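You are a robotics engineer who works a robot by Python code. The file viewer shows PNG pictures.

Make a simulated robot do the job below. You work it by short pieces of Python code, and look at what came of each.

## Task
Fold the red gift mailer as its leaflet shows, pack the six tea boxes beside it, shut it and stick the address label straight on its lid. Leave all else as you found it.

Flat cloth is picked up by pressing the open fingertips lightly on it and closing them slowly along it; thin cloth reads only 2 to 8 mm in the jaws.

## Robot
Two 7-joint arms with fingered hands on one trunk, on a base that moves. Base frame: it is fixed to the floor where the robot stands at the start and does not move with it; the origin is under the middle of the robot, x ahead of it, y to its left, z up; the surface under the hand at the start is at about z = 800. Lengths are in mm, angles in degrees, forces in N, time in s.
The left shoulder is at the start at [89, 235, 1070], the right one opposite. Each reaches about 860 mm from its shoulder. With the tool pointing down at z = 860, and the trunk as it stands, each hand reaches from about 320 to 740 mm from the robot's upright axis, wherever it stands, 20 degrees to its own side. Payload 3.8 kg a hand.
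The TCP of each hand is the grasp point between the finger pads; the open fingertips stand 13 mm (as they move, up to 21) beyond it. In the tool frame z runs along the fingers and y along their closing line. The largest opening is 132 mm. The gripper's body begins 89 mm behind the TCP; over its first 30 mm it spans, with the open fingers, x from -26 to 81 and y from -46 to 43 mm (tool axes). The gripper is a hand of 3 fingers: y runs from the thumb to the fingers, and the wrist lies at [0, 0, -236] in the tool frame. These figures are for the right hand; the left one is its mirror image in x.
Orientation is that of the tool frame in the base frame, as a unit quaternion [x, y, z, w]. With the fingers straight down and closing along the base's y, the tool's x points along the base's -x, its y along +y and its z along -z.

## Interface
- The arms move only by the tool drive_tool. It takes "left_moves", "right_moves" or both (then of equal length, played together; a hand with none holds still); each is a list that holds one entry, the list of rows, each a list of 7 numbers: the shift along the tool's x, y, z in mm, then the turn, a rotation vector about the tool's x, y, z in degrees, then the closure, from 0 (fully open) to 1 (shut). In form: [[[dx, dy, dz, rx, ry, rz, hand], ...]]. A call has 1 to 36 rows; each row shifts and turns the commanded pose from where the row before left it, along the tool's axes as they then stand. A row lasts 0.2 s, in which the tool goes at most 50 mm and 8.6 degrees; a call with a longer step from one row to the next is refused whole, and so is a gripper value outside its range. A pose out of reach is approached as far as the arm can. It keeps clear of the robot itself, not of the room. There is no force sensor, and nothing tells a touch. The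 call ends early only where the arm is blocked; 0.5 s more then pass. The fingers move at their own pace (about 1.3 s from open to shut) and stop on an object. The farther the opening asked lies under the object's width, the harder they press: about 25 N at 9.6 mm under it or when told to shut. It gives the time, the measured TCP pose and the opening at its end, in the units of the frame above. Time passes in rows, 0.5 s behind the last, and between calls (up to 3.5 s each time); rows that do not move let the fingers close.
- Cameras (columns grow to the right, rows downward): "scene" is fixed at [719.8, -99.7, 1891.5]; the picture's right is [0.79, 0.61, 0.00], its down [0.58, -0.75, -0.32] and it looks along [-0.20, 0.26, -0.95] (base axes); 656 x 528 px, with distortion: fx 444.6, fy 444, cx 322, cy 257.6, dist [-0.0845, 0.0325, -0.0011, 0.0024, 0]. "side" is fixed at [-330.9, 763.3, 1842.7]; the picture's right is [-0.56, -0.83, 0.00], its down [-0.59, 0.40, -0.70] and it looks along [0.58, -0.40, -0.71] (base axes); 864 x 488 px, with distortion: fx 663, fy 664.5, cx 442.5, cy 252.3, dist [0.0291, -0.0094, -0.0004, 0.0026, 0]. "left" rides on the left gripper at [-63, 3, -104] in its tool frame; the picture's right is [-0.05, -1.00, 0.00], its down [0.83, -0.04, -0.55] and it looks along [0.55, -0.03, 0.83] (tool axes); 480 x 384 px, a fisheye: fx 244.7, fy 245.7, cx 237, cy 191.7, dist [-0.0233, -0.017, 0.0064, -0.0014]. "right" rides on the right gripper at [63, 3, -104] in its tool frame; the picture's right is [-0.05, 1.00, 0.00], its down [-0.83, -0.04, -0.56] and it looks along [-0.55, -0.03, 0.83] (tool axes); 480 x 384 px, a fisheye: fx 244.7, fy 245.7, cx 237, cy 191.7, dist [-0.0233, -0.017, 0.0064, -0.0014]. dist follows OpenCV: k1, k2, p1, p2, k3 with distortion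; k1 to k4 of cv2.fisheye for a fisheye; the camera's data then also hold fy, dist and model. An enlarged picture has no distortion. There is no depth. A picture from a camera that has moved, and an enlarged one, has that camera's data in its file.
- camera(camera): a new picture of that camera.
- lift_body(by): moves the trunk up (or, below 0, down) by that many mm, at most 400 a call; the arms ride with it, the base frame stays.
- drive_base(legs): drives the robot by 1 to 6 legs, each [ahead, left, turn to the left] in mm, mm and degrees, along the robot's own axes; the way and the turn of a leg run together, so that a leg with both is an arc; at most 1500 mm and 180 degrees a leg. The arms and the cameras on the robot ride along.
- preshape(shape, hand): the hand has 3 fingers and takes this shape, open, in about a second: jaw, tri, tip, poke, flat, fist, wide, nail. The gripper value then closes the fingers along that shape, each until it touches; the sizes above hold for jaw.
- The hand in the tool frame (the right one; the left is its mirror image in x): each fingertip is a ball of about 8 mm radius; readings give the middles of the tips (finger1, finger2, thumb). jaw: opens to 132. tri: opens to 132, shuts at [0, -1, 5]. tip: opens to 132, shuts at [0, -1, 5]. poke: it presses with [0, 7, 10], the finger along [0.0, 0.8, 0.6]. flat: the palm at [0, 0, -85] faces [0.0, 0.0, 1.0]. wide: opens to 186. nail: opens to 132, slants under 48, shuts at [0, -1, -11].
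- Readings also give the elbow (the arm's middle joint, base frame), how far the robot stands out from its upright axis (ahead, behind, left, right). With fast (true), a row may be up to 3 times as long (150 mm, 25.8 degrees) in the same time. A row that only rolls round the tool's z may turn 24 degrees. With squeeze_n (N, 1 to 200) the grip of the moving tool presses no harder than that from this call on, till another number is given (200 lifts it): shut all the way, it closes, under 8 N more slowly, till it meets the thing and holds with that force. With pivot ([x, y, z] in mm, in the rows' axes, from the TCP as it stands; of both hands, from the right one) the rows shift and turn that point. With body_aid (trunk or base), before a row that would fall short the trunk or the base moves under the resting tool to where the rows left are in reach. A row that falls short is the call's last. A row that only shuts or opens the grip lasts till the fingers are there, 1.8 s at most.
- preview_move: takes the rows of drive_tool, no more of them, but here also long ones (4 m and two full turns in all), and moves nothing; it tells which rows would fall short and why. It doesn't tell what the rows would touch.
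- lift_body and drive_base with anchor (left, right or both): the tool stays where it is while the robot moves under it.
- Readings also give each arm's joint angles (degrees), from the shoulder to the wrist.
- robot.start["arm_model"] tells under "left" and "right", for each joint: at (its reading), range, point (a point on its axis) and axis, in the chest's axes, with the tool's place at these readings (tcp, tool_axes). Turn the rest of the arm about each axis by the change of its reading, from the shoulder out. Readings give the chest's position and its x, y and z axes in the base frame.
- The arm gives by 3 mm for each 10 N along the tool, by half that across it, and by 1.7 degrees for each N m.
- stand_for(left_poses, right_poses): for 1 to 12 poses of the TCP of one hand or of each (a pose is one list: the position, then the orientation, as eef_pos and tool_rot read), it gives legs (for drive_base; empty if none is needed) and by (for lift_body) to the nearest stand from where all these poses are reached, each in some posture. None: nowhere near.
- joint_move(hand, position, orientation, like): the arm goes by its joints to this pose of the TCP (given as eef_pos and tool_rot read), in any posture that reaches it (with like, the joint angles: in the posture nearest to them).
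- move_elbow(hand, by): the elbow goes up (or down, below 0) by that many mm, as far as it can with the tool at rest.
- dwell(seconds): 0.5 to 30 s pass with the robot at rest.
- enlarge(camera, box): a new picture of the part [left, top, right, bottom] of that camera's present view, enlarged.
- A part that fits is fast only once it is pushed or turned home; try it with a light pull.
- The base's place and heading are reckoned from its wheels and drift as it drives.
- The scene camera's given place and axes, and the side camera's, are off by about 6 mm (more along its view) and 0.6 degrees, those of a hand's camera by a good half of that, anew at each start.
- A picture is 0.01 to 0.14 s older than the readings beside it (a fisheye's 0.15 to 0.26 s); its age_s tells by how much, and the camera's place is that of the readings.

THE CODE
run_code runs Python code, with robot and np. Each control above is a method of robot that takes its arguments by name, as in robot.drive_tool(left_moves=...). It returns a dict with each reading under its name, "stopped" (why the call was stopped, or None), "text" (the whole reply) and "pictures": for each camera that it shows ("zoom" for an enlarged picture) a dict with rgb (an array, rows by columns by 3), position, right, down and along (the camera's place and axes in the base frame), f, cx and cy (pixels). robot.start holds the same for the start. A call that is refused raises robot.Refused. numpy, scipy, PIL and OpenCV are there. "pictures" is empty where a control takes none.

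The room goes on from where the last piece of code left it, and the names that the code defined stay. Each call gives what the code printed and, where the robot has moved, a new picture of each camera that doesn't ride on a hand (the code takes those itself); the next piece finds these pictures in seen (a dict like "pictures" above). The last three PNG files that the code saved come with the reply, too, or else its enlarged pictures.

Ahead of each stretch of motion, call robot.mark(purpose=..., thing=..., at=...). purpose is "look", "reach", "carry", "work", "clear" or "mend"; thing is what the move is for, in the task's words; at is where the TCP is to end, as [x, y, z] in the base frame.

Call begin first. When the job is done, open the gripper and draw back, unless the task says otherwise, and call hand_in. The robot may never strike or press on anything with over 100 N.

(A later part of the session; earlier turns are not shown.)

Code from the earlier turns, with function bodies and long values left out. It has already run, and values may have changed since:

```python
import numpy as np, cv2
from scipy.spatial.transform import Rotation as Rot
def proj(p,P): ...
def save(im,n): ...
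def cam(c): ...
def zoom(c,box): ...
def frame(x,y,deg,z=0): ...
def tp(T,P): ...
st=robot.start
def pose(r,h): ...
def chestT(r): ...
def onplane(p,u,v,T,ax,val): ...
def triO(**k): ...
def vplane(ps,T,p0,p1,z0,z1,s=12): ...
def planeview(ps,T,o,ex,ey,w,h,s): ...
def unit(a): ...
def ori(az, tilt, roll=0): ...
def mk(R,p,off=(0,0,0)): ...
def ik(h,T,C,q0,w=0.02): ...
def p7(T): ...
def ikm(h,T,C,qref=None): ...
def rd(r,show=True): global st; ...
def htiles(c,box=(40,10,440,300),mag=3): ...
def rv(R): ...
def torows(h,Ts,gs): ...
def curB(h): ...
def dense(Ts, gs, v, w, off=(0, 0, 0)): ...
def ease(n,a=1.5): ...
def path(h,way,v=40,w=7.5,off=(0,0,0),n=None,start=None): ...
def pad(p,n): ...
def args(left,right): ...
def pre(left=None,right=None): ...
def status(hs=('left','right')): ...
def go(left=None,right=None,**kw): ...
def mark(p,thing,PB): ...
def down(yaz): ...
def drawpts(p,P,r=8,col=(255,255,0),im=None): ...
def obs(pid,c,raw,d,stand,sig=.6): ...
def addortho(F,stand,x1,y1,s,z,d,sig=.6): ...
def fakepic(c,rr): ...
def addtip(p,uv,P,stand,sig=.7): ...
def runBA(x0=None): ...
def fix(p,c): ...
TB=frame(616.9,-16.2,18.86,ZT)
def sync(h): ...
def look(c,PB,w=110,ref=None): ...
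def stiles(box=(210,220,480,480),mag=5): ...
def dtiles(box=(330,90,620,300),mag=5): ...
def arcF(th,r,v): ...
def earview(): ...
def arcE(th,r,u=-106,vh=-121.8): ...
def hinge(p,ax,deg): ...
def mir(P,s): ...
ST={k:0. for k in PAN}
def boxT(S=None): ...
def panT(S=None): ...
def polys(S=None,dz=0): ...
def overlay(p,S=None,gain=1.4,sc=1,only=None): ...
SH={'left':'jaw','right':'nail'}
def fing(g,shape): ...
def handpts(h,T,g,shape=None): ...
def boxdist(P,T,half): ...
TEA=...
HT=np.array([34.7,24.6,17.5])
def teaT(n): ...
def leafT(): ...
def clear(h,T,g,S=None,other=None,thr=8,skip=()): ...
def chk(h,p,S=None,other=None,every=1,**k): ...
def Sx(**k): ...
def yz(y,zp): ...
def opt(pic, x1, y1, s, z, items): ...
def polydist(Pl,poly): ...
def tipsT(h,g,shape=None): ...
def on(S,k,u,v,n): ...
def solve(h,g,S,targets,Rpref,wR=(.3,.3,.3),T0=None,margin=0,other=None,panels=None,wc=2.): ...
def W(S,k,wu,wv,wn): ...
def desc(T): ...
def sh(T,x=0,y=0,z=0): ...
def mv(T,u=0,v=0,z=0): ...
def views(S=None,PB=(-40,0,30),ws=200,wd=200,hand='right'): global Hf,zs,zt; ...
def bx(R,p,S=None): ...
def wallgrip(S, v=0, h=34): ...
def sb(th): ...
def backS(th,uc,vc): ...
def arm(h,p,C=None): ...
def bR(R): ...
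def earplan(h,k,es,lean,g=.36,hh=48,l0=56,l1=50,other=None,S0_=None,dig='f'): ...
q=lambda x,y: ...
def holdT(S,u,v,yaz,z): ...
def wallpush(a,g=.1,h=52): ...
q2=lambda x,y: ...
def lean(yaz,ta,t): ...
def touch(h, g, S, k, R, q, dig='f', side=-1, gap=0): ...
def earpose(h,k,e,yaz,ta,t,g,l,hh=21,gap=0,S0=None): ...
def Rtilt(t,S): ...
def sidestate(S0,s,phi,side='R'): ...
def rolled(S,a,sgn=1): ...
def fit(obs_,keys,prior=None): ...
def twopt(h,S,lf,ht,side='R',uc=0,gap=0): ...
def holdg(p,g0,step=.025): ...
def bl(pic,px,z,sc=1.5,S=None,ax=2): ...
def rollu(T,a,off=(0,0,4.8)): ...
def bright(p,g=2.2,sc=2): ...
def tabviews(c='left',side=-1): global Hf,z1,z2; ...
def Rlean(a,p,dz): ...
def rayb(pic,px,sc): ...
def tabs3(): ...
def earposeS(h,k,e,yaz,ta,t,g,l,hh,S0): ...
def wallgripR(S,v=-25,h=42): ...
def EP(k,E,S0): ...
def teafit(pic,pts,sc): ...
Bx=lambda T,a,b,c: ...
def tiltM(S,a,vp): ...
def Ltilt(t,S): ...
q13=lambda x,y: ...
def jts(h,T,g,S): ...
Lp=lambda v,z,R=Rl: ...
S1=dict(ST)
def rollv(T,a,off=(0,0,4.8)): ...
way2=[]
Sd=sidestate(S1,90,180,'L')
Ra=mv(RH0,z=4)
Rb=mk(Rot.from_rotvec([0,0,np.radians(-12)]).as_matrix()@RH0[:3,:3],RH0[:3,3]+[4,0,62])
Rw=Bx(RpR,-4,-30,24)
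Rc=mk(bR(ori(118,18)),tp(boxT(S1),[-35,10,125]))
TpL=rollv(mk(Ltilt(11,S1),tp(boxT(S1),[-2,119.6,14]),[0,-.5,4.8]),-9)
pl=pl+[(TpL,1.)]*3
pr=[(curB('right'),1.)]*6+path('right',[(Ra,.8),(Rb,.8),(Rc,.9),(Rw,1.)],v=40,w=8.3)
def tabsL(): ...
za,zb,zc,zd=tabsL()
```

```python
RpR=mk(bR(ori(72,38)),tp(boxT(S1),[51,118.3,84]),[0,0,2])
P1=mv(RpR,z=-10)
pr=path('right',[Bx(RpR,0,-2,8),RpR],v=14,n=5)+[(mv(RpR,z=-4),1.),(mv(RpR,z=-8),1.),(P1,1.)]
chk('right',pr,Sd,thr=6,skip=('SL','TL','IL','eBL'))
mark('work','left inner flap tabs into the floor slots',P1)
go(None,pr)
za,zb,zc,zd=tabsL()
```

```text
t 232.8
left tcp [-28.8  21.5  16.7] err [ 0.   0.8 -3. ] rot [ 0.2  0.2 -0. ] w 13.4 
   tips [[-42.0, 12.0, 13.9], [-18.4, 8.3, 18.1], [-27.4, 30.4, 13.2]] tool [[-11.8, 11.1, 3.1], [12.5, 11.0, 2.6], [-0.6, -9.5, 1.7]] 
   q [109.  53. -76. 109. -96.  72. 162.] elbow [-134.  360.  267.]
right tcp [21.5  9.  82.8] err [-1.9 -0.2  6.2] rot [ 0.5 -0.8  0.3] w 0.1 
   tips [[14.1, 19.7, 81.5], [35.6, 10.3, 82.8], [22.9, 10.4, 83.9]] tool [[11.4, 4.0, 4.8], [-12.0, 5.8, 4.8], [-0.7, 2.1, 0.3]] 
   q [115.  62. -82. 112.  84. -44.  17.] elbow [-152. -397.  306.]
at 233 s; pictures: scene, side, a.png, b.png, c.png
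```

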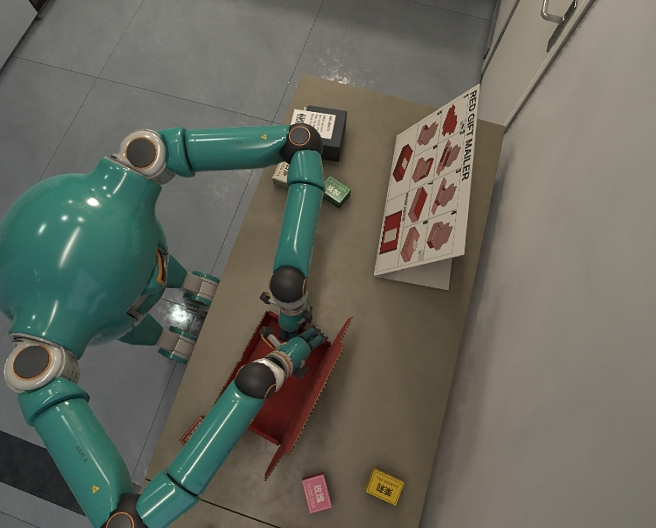

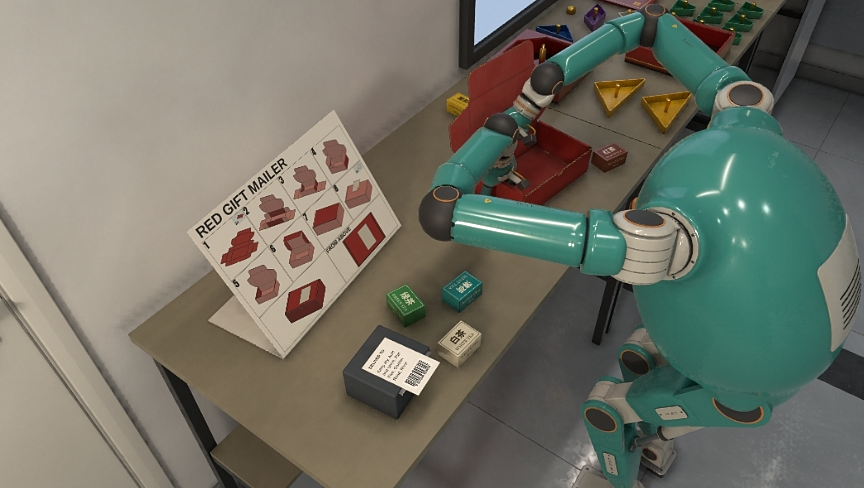

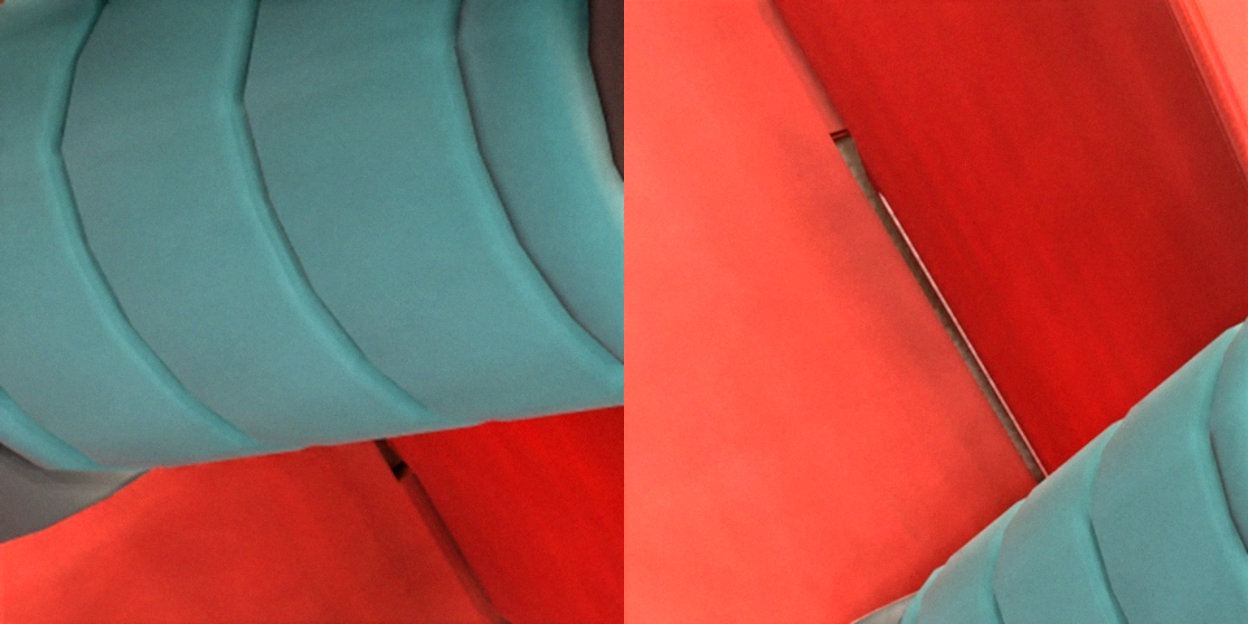

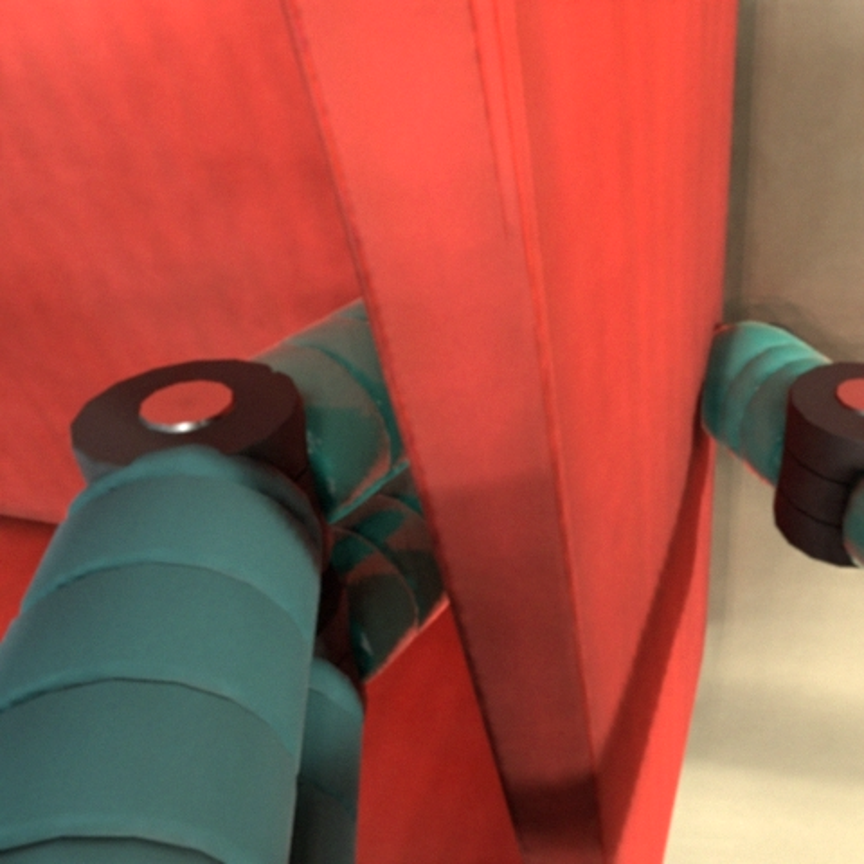

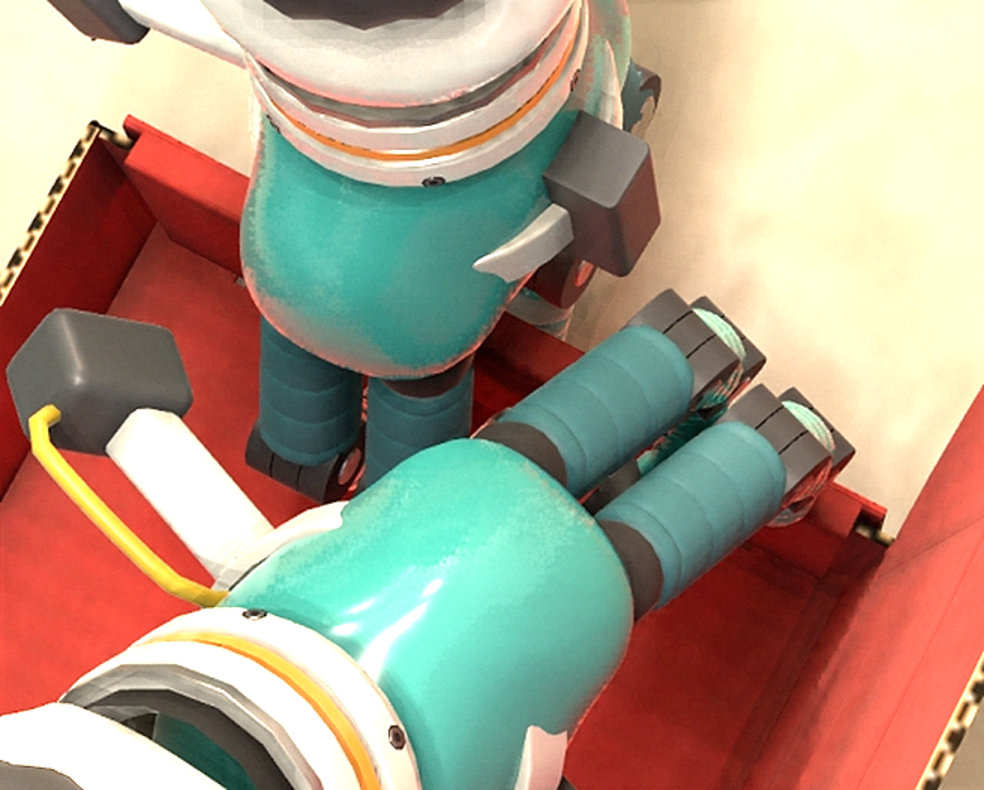

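```python
P2=Bx(RpR,0,-2.5,-20.5)
pr=[(P1,1.),(Bx(RpR,0,-.4,-12),1.),(Bx(RpR,0,-.8,-14),1.),(Bx(RpR,0,-1.4,-16.5),1.),(Bx(RpR,0,-2,-19),1.),(P2,1.),(P2,1.)]
pl=[(TpL,.95),(TpL,.9),(TpL,.84),(TpL,.8)]
go(pl,pr)
za,zb,zc,zd=tabsL()
```

```text
t 235.1
left tcp [-27.7  22.3  19. ] err [ 1.1  1.7 -0.7] rot [ 0.2  0.1 -0. ] w 27.7 
   tips [[-42.7, 3.1, 15.7], [-20.0, -0.7, 20.2], [-23.9, 43.0, 11.0]] tool [[-12.1, 20.8, 5.4], [11.3, 21.0, 4.6], [-0.8, -22.1, 3.9]] 
   q [109.  53. -76. 109. -95.  72. 162.] elbow [-131.  364.  269.]
right tcp [20.1  7.2 80.4] err [-2.9  0.4 14.3] rot [ 0.9 -1.3  0.3] w 0.1 
   tips [[12.7, 19.0, 80.2], [34.1, 9.6, 81.5], [21.7, 10.1, 83.0]] tool [[12.0, 5.5, 4.6], [-11.4, 7.2, 4.7], [-0.1, 4.2, 0.1]] 
   q [114.  62. -82. 112.  82. -44.  18.] elbow [-150. -402.  303.]
at 235 s; pictures: scene, side, a.png, b.png, c.png
```

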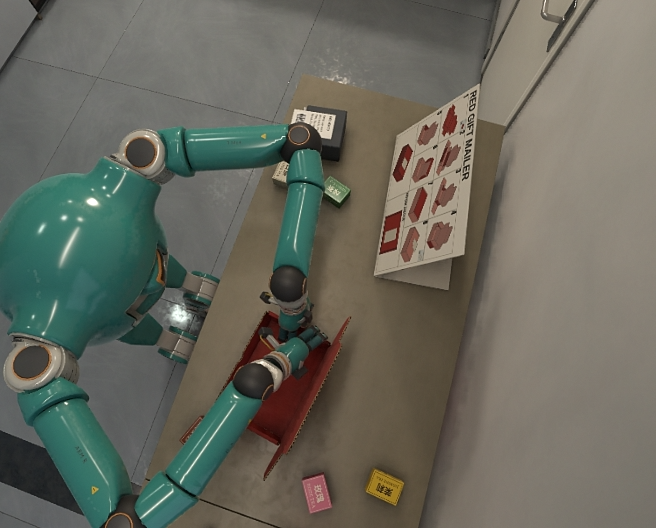

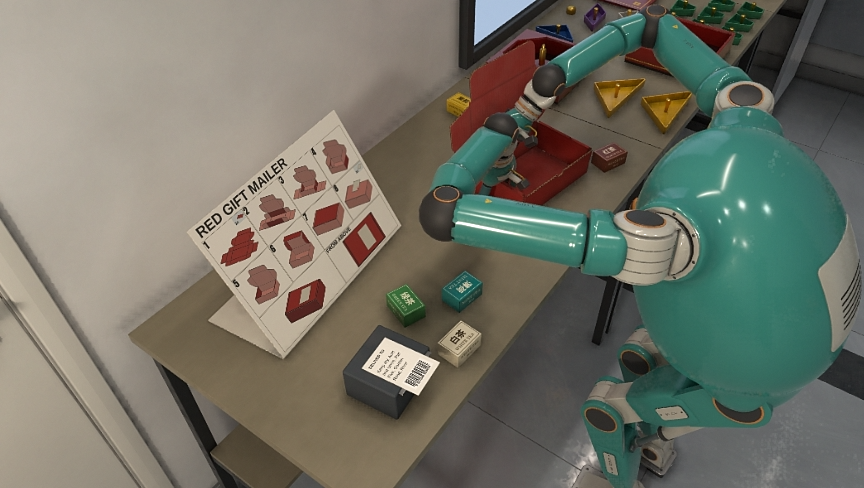

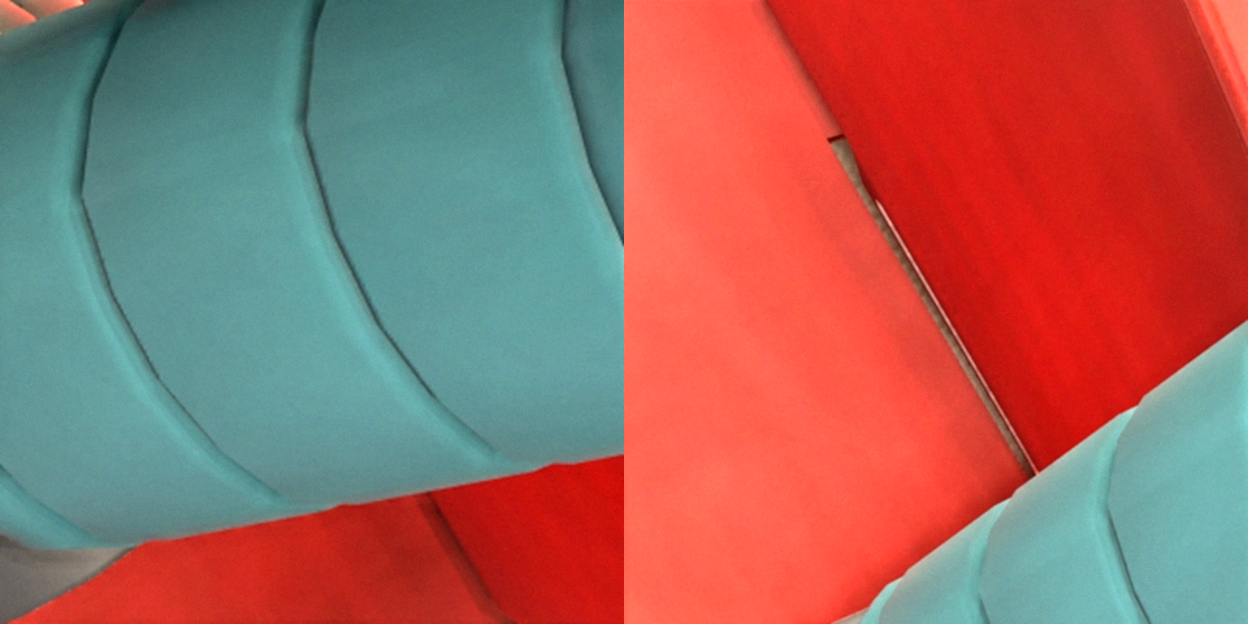

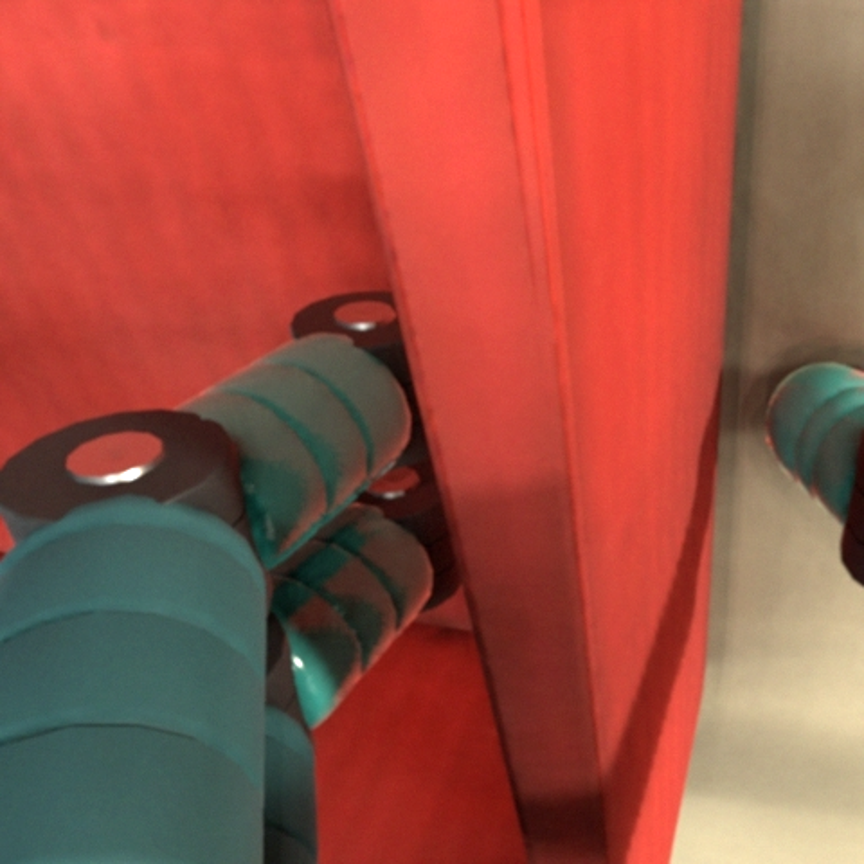

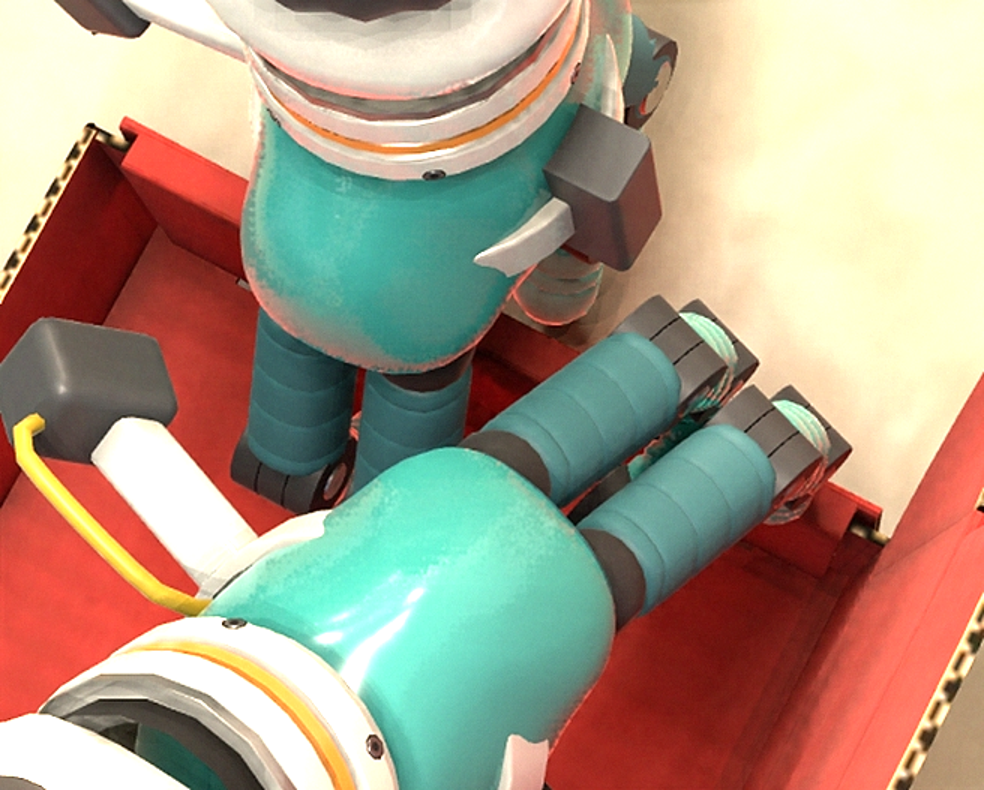

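```python
pr=[(Bx(RpR,0,-2,-17),1.),(Bx(RpR,0,-1.2,-12),1.),(Bx(RpR,0,-.5,-6),1.),(Bx(RpR,0,0,1),1.),(Bx(RpR,-1,-6,10),1.),(Bx(RpR,-3,-20,20),1.)]
mark('clear','left side wall of the mailer',pr[-1][0])
go(None,pr)
za,zb,zc,zd=tabsL()
```

```text
t 236.9
left tcp [-26.5  22.8  18. ] err [ 2.4  2.2 -1.7] rot [ 0.1  0.2 -0. ] w 27.6 
   tips [[-41.5, 3.5, 14.8], [-18.8, -0.2, 19.2], [-22.7, 43.4, 10.0]] tool [[-12.1, 20.8, 5.4], [11.3, 21.0, 4.6], [-0.8, -22.1, 3.9]] 
   q [109.  53. -76. 109. -95.  72. 162.] elbow [-131.  364.  269.]
right tcp [ 15.  -10.7 107.1] err [-2.2 -0.7  0.5] rot [-0.1 -0.   0.1] w 0.1 
   tips [[6.7, -0.0, 106.4], [28.7, -10.5, 106.2], [16.0, -9.1, 106.4]] tool [[12.3, 4.1, 4.1], [-12.1, 4.5, 4.7], [-0.1, 1.1, 1.7]] 
   q [116.  66. -80. 114.  89. -47.  14.] elbow [-164. -416.  318.]
at 239 s; pictures: scene, side, a.png, b.png, c.png
```

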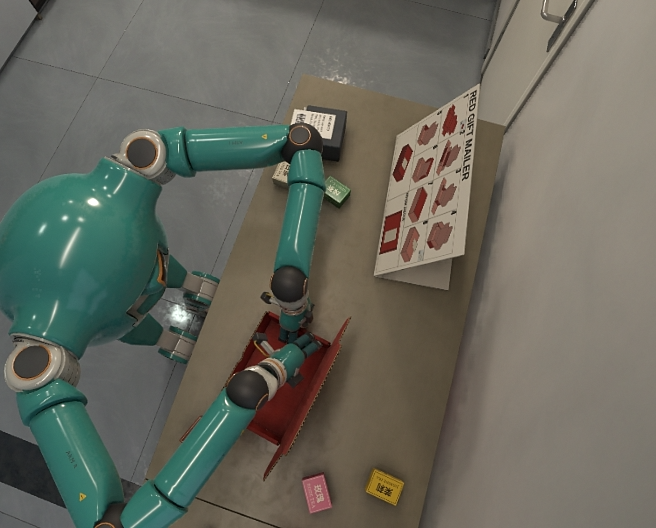

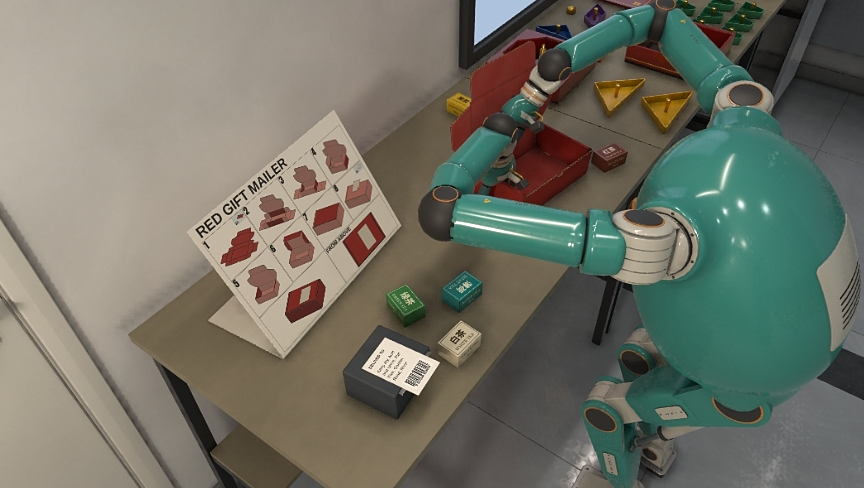

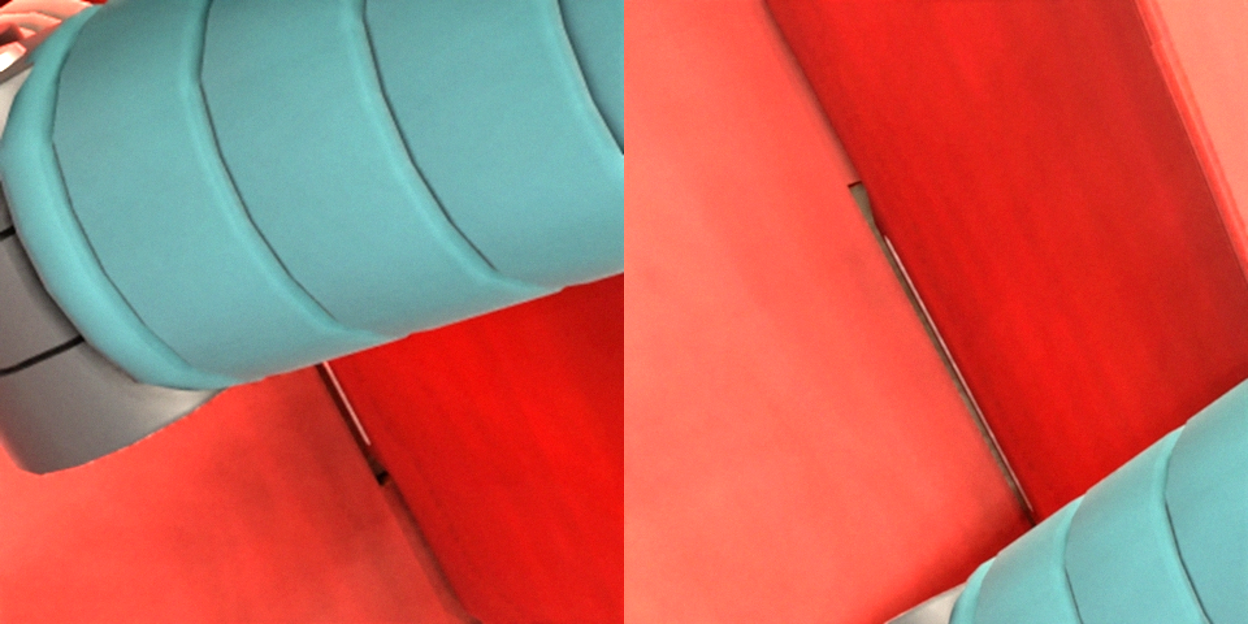

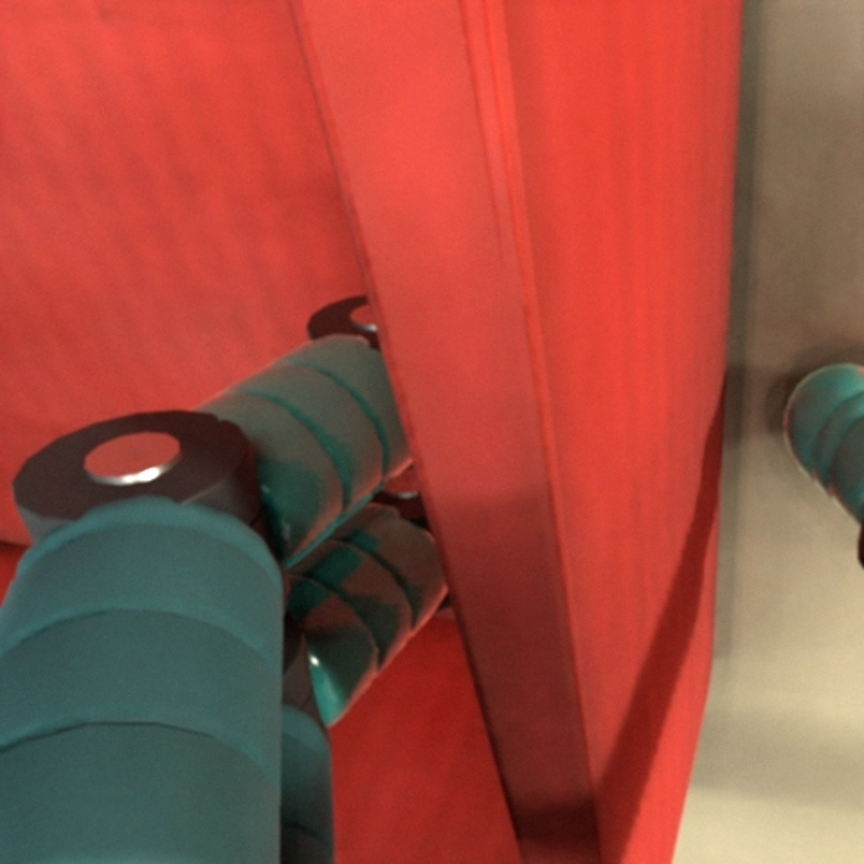

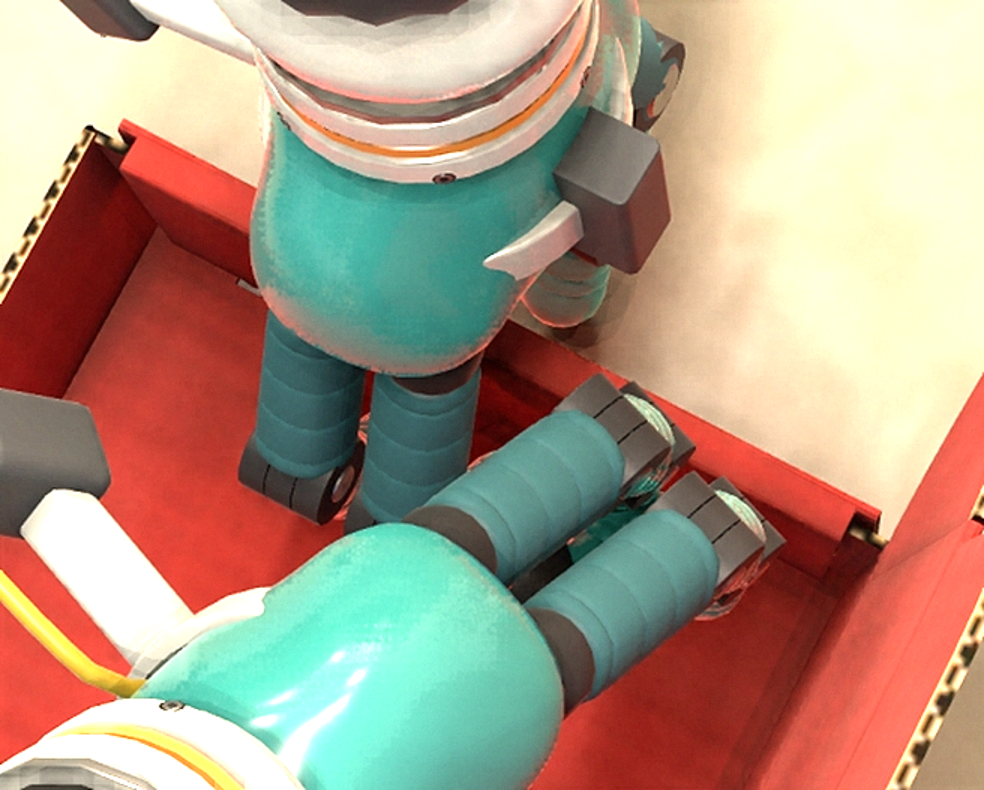

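```python
za=fix(zoom('side',[255,150,405,235]),'side');save(bright(za,1.0,1.4),'a')
zb=fix(zoom('side',[225,215,385,340]),'side');save(bright(zb,1.0,1.2),'b')
zc=fix(zoom('scene',[365,125,485,275]),'scene');save(np.rot90(bright(zc,1.1,1.8)).copy(),'c')
```

```text
at 242 s; pictures: a.png, b.png, c.png
```

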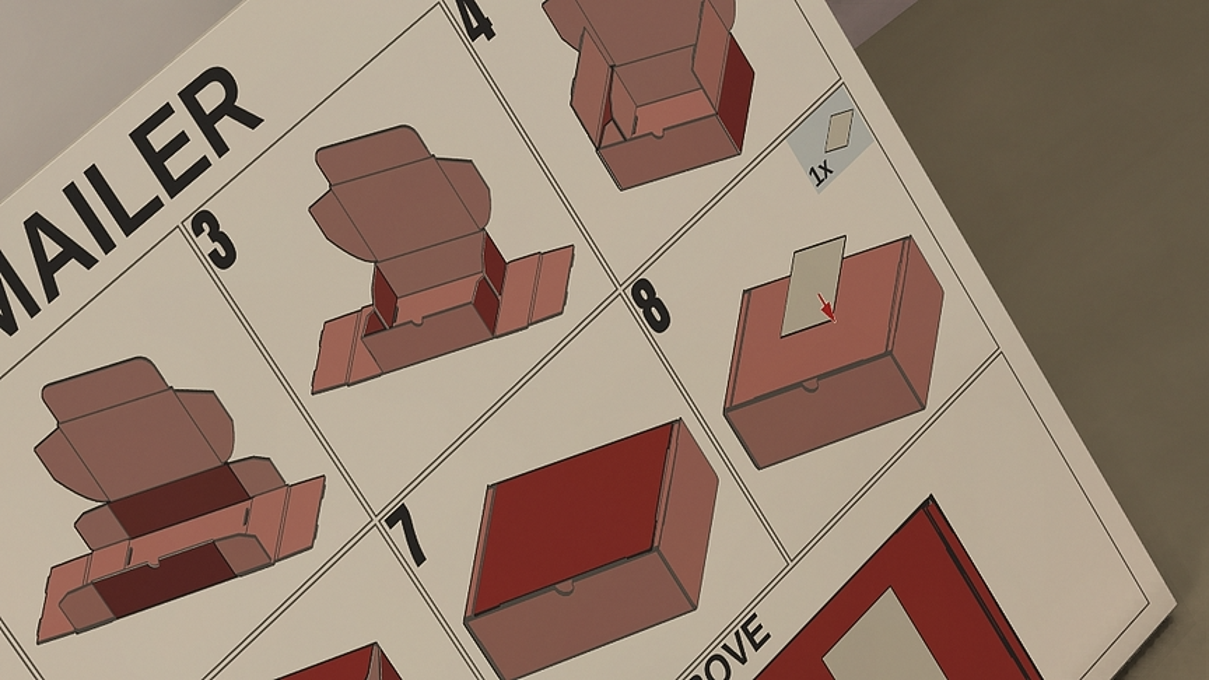

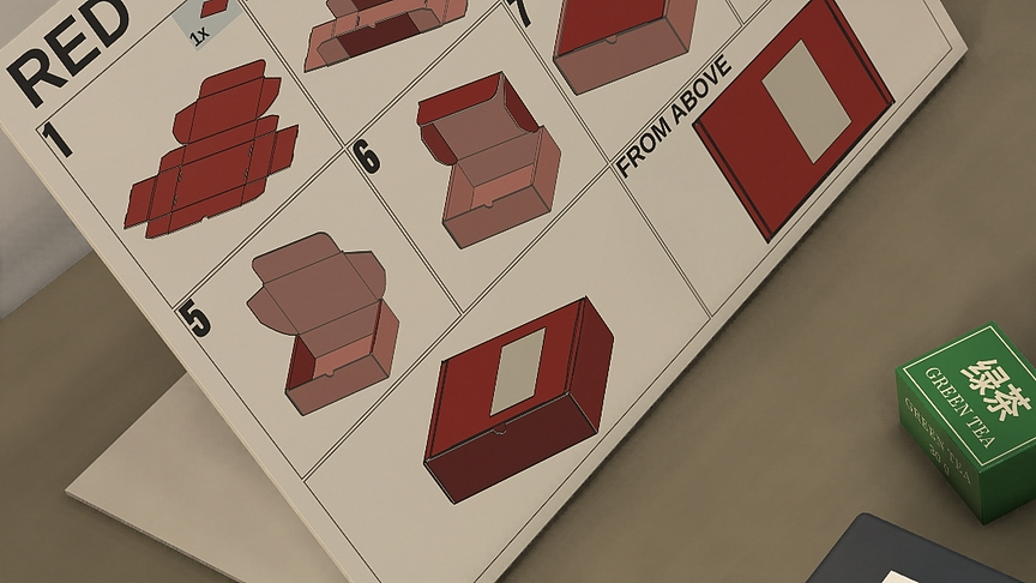

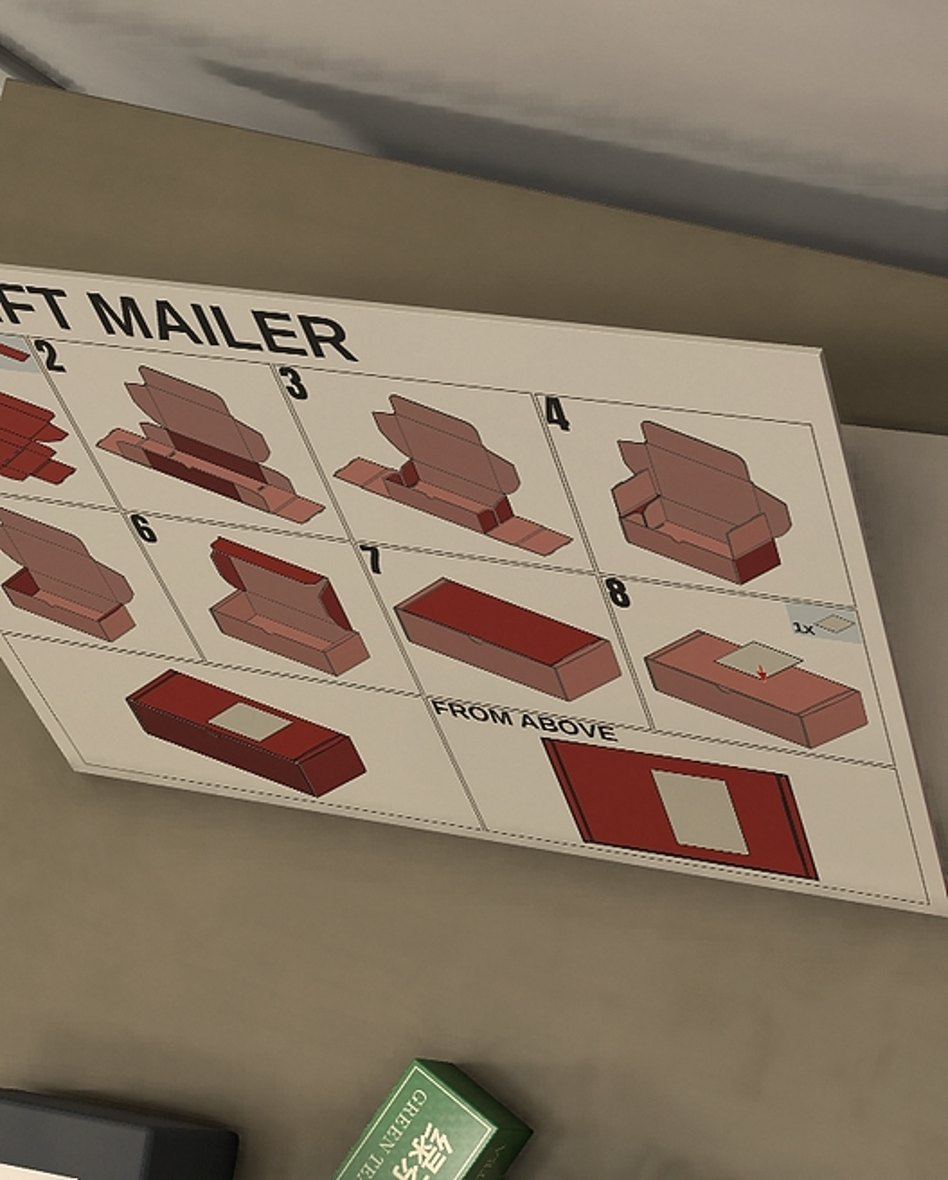

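```python
Hl=fix(cam('left'),'left');Tl=pose(st,'left')
def tl(px,x): return onplane(Hl,*q2(*px),Tl,0,x).round(1)[1:]
print('g=.58 finger tip',tl((335,300),-12),'dip',tl((255,300),-22),'pip',tl((152,388),-23.5))
print('g=.58 thumb tip',tl((620,355),0),'dip',tl((670,370),-10),'pip',tl((775,455),-11.5))
print('g=.9 finger tip',tl((417,302),-12),'dip',tl((335,299),-22),'pip',tl((220,372),-23.5))
print('g=.9 thumb tip',tl((533,348),0),'dip',tl((593,361),-10),'pip',tl((720,436),-11.5))
print(TEA,HT)
def teaov(p,names=None,sc=1,gain=1.5,Ts=None):
    im=bright(p,gain,sc)
    for T in (Ts or [teaT(n) for n in (names or TEA)]):
        C=np.array([[a,b,c] for a in(-1,1) for b in(-1,1) for c in(-1,1)])*HT
        for i in range(8):
            for j in range(i):
                if (C[i]!=C[j]).sum()==1:
                    W=tp(TB@T,np.linspace(C[i],C[j],5))
                    if ((W-p['position'])@p['along']).min()<5: continue
                    uv=((proj(p,W)+.5)*sc-.5)*8;cv2.polylines(im,[np.clip(uv,-1e6,1e6).astype(np.int32)],False,(0,255,255),1,cv2.LINE_AA,3)
    return im
z1=look('side',(-135,375,20),150);save(teaov(z1,sc=1.3),'a')
z2=look('scene',(195,-275,20),125);save(teaov(z2,sc=1.5),'b')
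z3=look('side',(-166,-278,20),80);save(teaov(z3),'c')
```

```text
g=.58 finger tip [37.6  6.3] dip [ 49.8 -15.3] pip [ 54.6 -51.4]
g=.58 thumb tip [-38.7   5.2] dip [-43.1 -17.6] pip [-55.6 -48.3]
g=.9 finger tip [16.1  6.1] dip [ 31.3 -14.8] pip [ 43.3 -46. ]
g=.9 thumb tip [-14.6   6.3] dip [-24.9 -15.5] pip [-44.9 -42.6]
{'jasmine': [267, -243.5, -5.5, 0], 'rose': [127, -302, -56, 0], 'black': [-166, -278, -110.5, 0], 'mint': [-133, 305, 83, 0], 'white': [-204, 416, 88, 0], 'green': [-62.9, 401.7, -19.2, 0]} [34.7 24.6 17.5]
at 246 s; pictures: a.png, b.png, c.png
```

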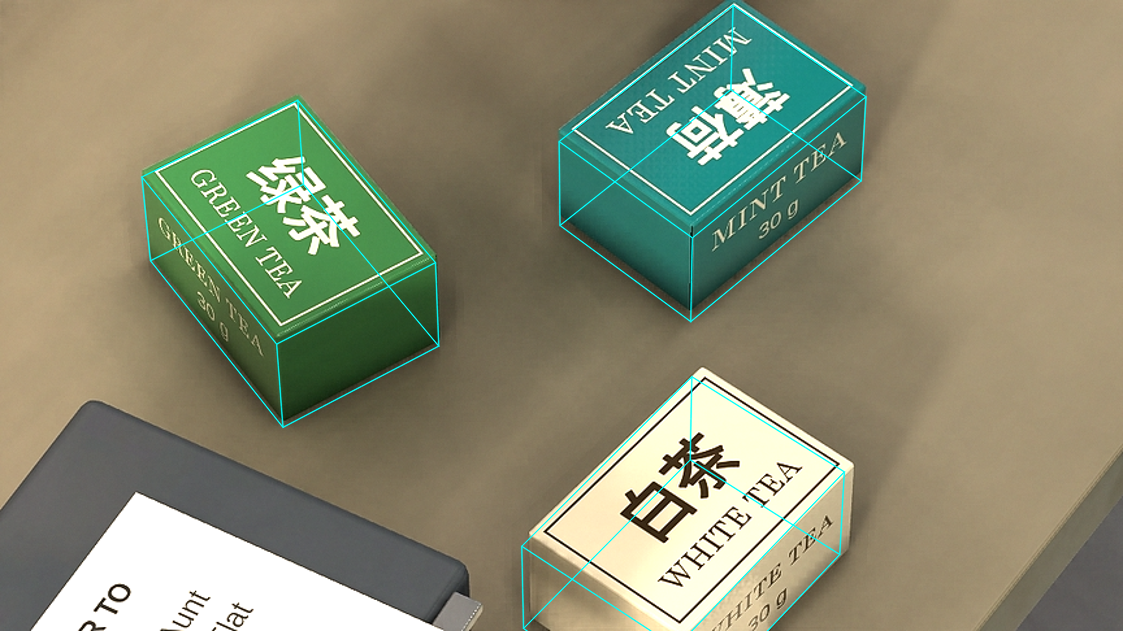

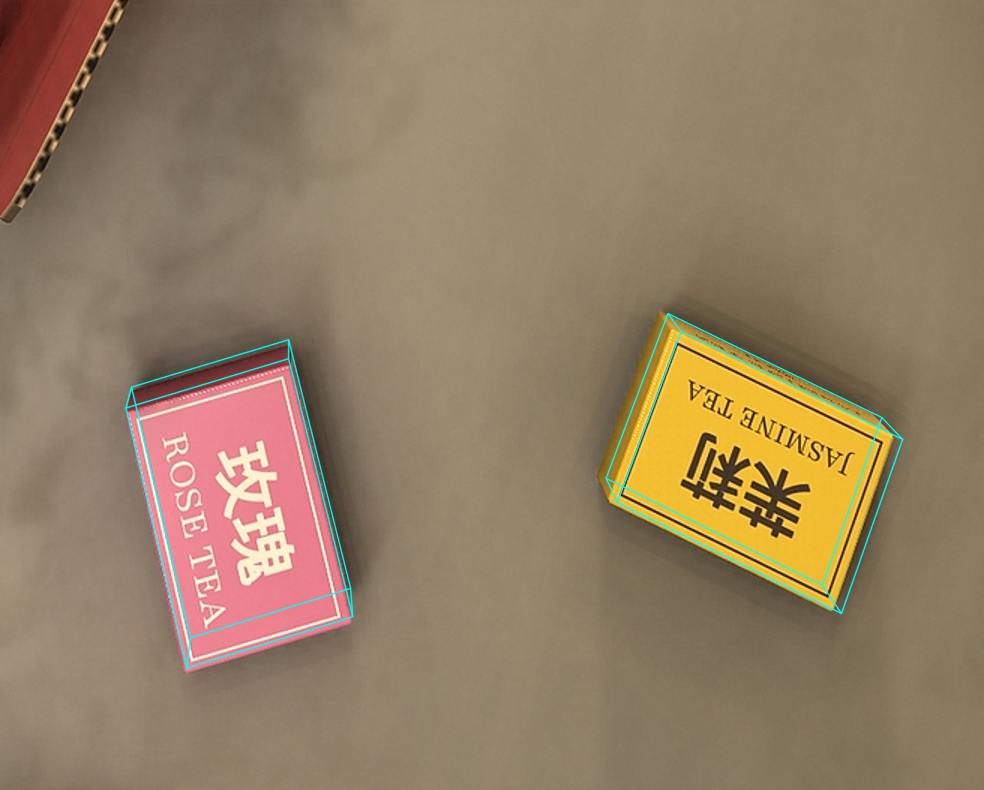

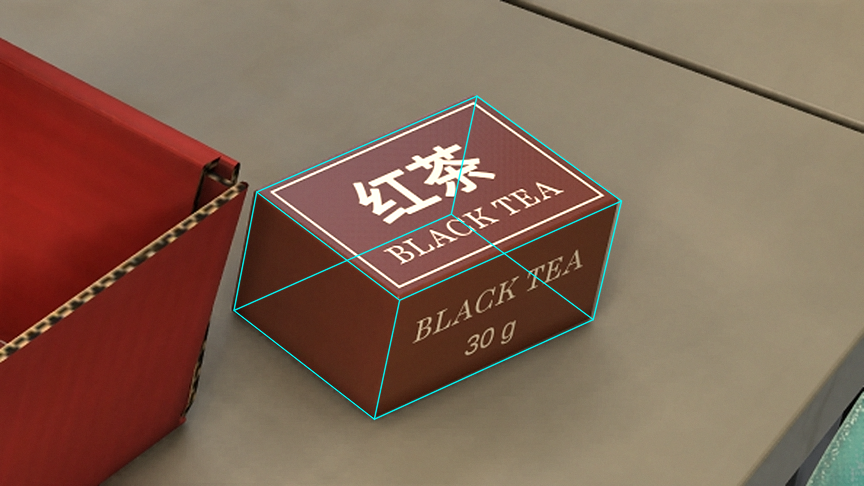

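```python
fing_old=fing
def fing2(g,dig='f'):
    y=8.5+66*(1-g);G=[0,.3,.58,.9,1]
    if dig=='f':
        return np.array([y,5.]),np.array([y+np.interp(g,G,[0,8,13.5,16,16.5]),np.interp(g,G,[-20,-17.5,-15.3,-14.8,-14.5])]),np.array([np.interp(g,G,[63,61,54.6,43.5,40]),np.interp(g,G,[-55,-54,-51.4,-46,-44])]),np.array([27,-92.])
    return np.array([y+1,4.]),np.array([y+1+np.interp(g,G,[-6,0,4.8,9,10]),np.interp(g,G,[-19,-18.5,-17.6,-16,-15.5])]),np.array([np.interp(g,G,[63,62,55.6,45,41]),np.interp(g,G,[-53,-52,-48.3,-42.6,-41])]),np.array([27,-92.])
handpts_old=handpts
def handpts(h,T,g,shape=None):
    if (shape or SH[h])!='jaw': return handpts_old(h,T,g,shape)
    P=[];N=[];m=1 if h=='right' else -1
    for nm,x,s in (('f1',12*m,1),('f2',-12*m,1),('th',0,-1)):
        J=fing2(g,nm[0])
        for i,(a,b,r0,r1,n) in enumerate(((J[0],J[1],8,9.3,4),(J[1],J[2],9.5,10.5,5),(J[2],J[3],11,12.5,6))):
            for t in np.arange(n)/n:
                q_=a+(b-a)*t;r=r0+(r1-r0)*t
                if t==0 and i>0: r=(11,12.5)[i-1]
                P.append([x,s*q_[0],q_[1],r]);N.append(nm+('tip' if i==0 and t==0 else 'dmp'[i]))
    for y in (-20,0,18): P.append([0,y,-112,28]);N.append('palm')
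    for z,r in ((-135,36),(-160,43),(-185,43),(-210,43),(-236,47)): P.append([0,0,z,r]);N.append('wrist')
    P+=[[66*m,3,-113,19],[45*m,3,-125,10],[-42*m,0,-150,16]];N+=['cam','cam','box']
    P=np.array(P,float);return tp(T,P[:,:3]),P[:,3],N
TEA['white']=[-206,414,88,0];TEA['mint']=[-132,304,83,0];TEA['jasmine']=[265.5,-243.5,-5.5,0];TEA['rose']=[127,-302.5,-56,0]
TEA0={k:list(v) for k,v in TEA.items()}
ST.update(SL=90,TL=90,IL=90,eFL=90,eBL=90)
def Rx(a): T=np.eye(4);T[:3,:3]=Rot.from_euler('x',a,degrees=True).as_matrix();return T
def Rz(a): return frame(0,0,a)
def tr(x,y,z): T=np.eye(4);T[:3,3]=[x,y,z];return T
# tea frame 'as in the mailer': x along box u. hand pose in that frame
def Gt(h,ln,hz,dx=0,flip=False):
    yaz=(90 if h=='right' else -90)+(180 if flip else 0)
    return mk(lean(yaz,0,ln),[dx,0,hz-17.5],[0,-.5,4.6])
def slotT(u,v,beta=0,dz=0):
    s=np.sign(v) if beta else 1
    return boxT()@tr(u,v-s*24.6,1.1+dz)@Rx(s*beta)@tr(0,s*24.6,17.5)
def teaF(n,yaz,h,flip=False):
    a=TEA[n][2];base=(90 if h=='right' else -90)+(180 if flip else 0)
    k=min((0,180),key=lambda k:abs((a+k+base-yaz+180)%360-180));return teaT(n)@Rz(k)
plan=[('left','mint',175,10,27,(39,-76,22)),('right','jasmine',85,22,25,(39,76,22)),('left','green',250,10,29,(39,2,0)),('right','rose',34,3,27,(-33,76,22)),('left','white',178,3,27,(-33,-76,22)),('right','black',160,3,30,(-33,-2,0))]
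far=(mk(down(0),[0,900,300]),0.)
for h,n,yaz,ln,hz,sl in plan:
    G=Gt(h,ln,hz);Tg=teaF(n,yaz,h)@G;Tp=slotT(*sl)@G
    print(n,h,'grasp',desc(Tg),clear(h,Tg,.45,other=far,skip=(n,)))
    print('   ',[q_.round() for q_ in ikm(h,TB@Tg,chestT(st))])
    print('  place',desc(Tp),clear(h,Tp,.585,other=far))
    print('   ',[q_.round() for q_ in ikm(h,TB@Tp,chestT(st))])
print([j['range'] for j in robot.start['arm_model']['left']['joints']] if 'joints' in robot.start['arm_model']['left'] else robot.start['arm_model']['left'])
```

```text
mint left grasp tcp [-132.  305.   30.] tilt 10 toward -97 yaz 173 {}
    [array([ 72., 103., -48., 128., -76.,  72.,  38.])]
  place tcp [ -18. -166.   41.] tilt 24 toward -74 yaz -99 {'eBR:f1m': 6.0, 'eBR:f2m': 7.4, 'TR:f1m': 2.8, 'TR:f2m': 3.9, 'IR:f1d': 3.5, 'IR:f1m': 0.2, 'IR:f2d': 5.0, 'IR:f2m': 1.7}
    [array([ 103.,   22.,  -58.,   86., -109.,   80.,  164.])]
jasmine right grasp tcp [ 264. -243.   28.] tilt 22 toward -5 yaz 84 {}
    [array([107.,  41., -64.,  38.,  72., -71., -63.])]
  place tcp [  2. -41.  39.] tilt 31 toward 34 yaz 81 {'eBL:f1d': 6.7, 'eBL:f1m': 3.3, 'eBL:f2m': 6.9, 'SL:f1m': 6.3, 'TL:f1m': 3.2, 'TL:f2m': 3.7, 'IL:f1tip': 6.6, 'IL:f1d': 1.5, 'IL:f1m': -1.9, 'IL:f2d': 4.9, 'IL:f2m': 1.5}
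    [array([ 91.,  54., -56., 121.,  58., -80.,   8.])]
green left grasp tcp [-64. 401.  32.] tilt 10 toward -19 yaz -109 {}
    [array([ 72., 108., -52., 116., -82.,  65., 103.])]
  place tcp [  -7. -103.   36.] tilt 10 toward -9 yaz -99 {}
    [array([ 109.,   21.,  -64.,   83., -109.,   96.,  163.])]
rose right grasp tcp [ 127. -302.   30.] tilt 3 toward -56 yaz 34 {}
    [array([100.,  59., -59.,  66.,  81., -94.,  -6.])]
  place tcp [-68. -31.  41.] tilt 22 toward 73 yaz 81 {'eFL:f1m': 6.1, 'TL:f1m': 3.1, 'TL:f2m': 3.5, 'IL:f1d': 4.1, 'IL:f1m': 0.8, 'IL:f2d': 4.6, 'IL:f2m': 1.3}
    [array([ 90.,  54., -52., 121.,  79., -81.,   3.])]
white left grasp tcp [-206.  414.   30.] tilt 3 toward -92 yaz 178 {}
    [array([ 80., 128., -71., 134., -75.,  61.,  24.])]
  place tcp [ -88. -155.   41.] tilt 22 toward -91 yaz -99 {'eFR:f1m': 6.1, 'TR:f1m': 3.1, 'TR:f2m': 3.5, 'IR:f1d': 4.1, 'IR:f1m': 0.8, 'IR:f2d': 4.6, 'IR:f2m': 1.3}
    [array([131.,  31., -95.,  97., -76.,  49., 171.])]
black right grasp tcp [-167. -278.   33.] tilt 3 toward 70 yaz 160 {}
    [array([ 74.,  99., -45., 140.,  95., -79., -96.])]
  place tcp [-78. -94.  37.] tilt 3 toward -9 yaz 81 {}
    [array([ 98.,  53., -59., 118.,  84., -99.,   4.])]
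{'at': [104.99, 102.57, -46.22, 99.22, -69.61, 115.16, -59.73], 'range': [[-66.0, 170.0], [-23.0, 147.0], [-147.0, 147.0], [2.0, 144.0], [-164.0, 164.0], [-115.0, 115.0], [-172.0, 172.0]], 'point': [[20.0, 173.9, 0.0], [39.7, 235.3, 24.5], [47.2, 326.8, 54.9], [80.0, 531.2, 149.5], [132.1, 514.0, 232.8], [232.7, 421.8, 382.3], [258.1, 421.8, 333.5]], 'axis': [[0.0, -0.9553, -0.2955], [-0.2586, -0.2855, 0.9228], [-0.0777, -0.9461, -0.3144], [0.8529, 0.1002, -0.5124], [-0.4972, 0.4556, -0.7384], [0.4466, 0.864, 0.2325], [-0.4619, 0.0002, 0.8869]], 'slides': [False, False, False, False, False, False, False], 'tcp': [341.9, 421.8, 172.6], 'tool_axes': [[-0.8869, -0.0007, -0.4619], [-0.0006, 1.0, -0.0005], [0.4619, -0.0002, -0.8869]]}
at 246 s; pictures: none, as the robot has not moved
```

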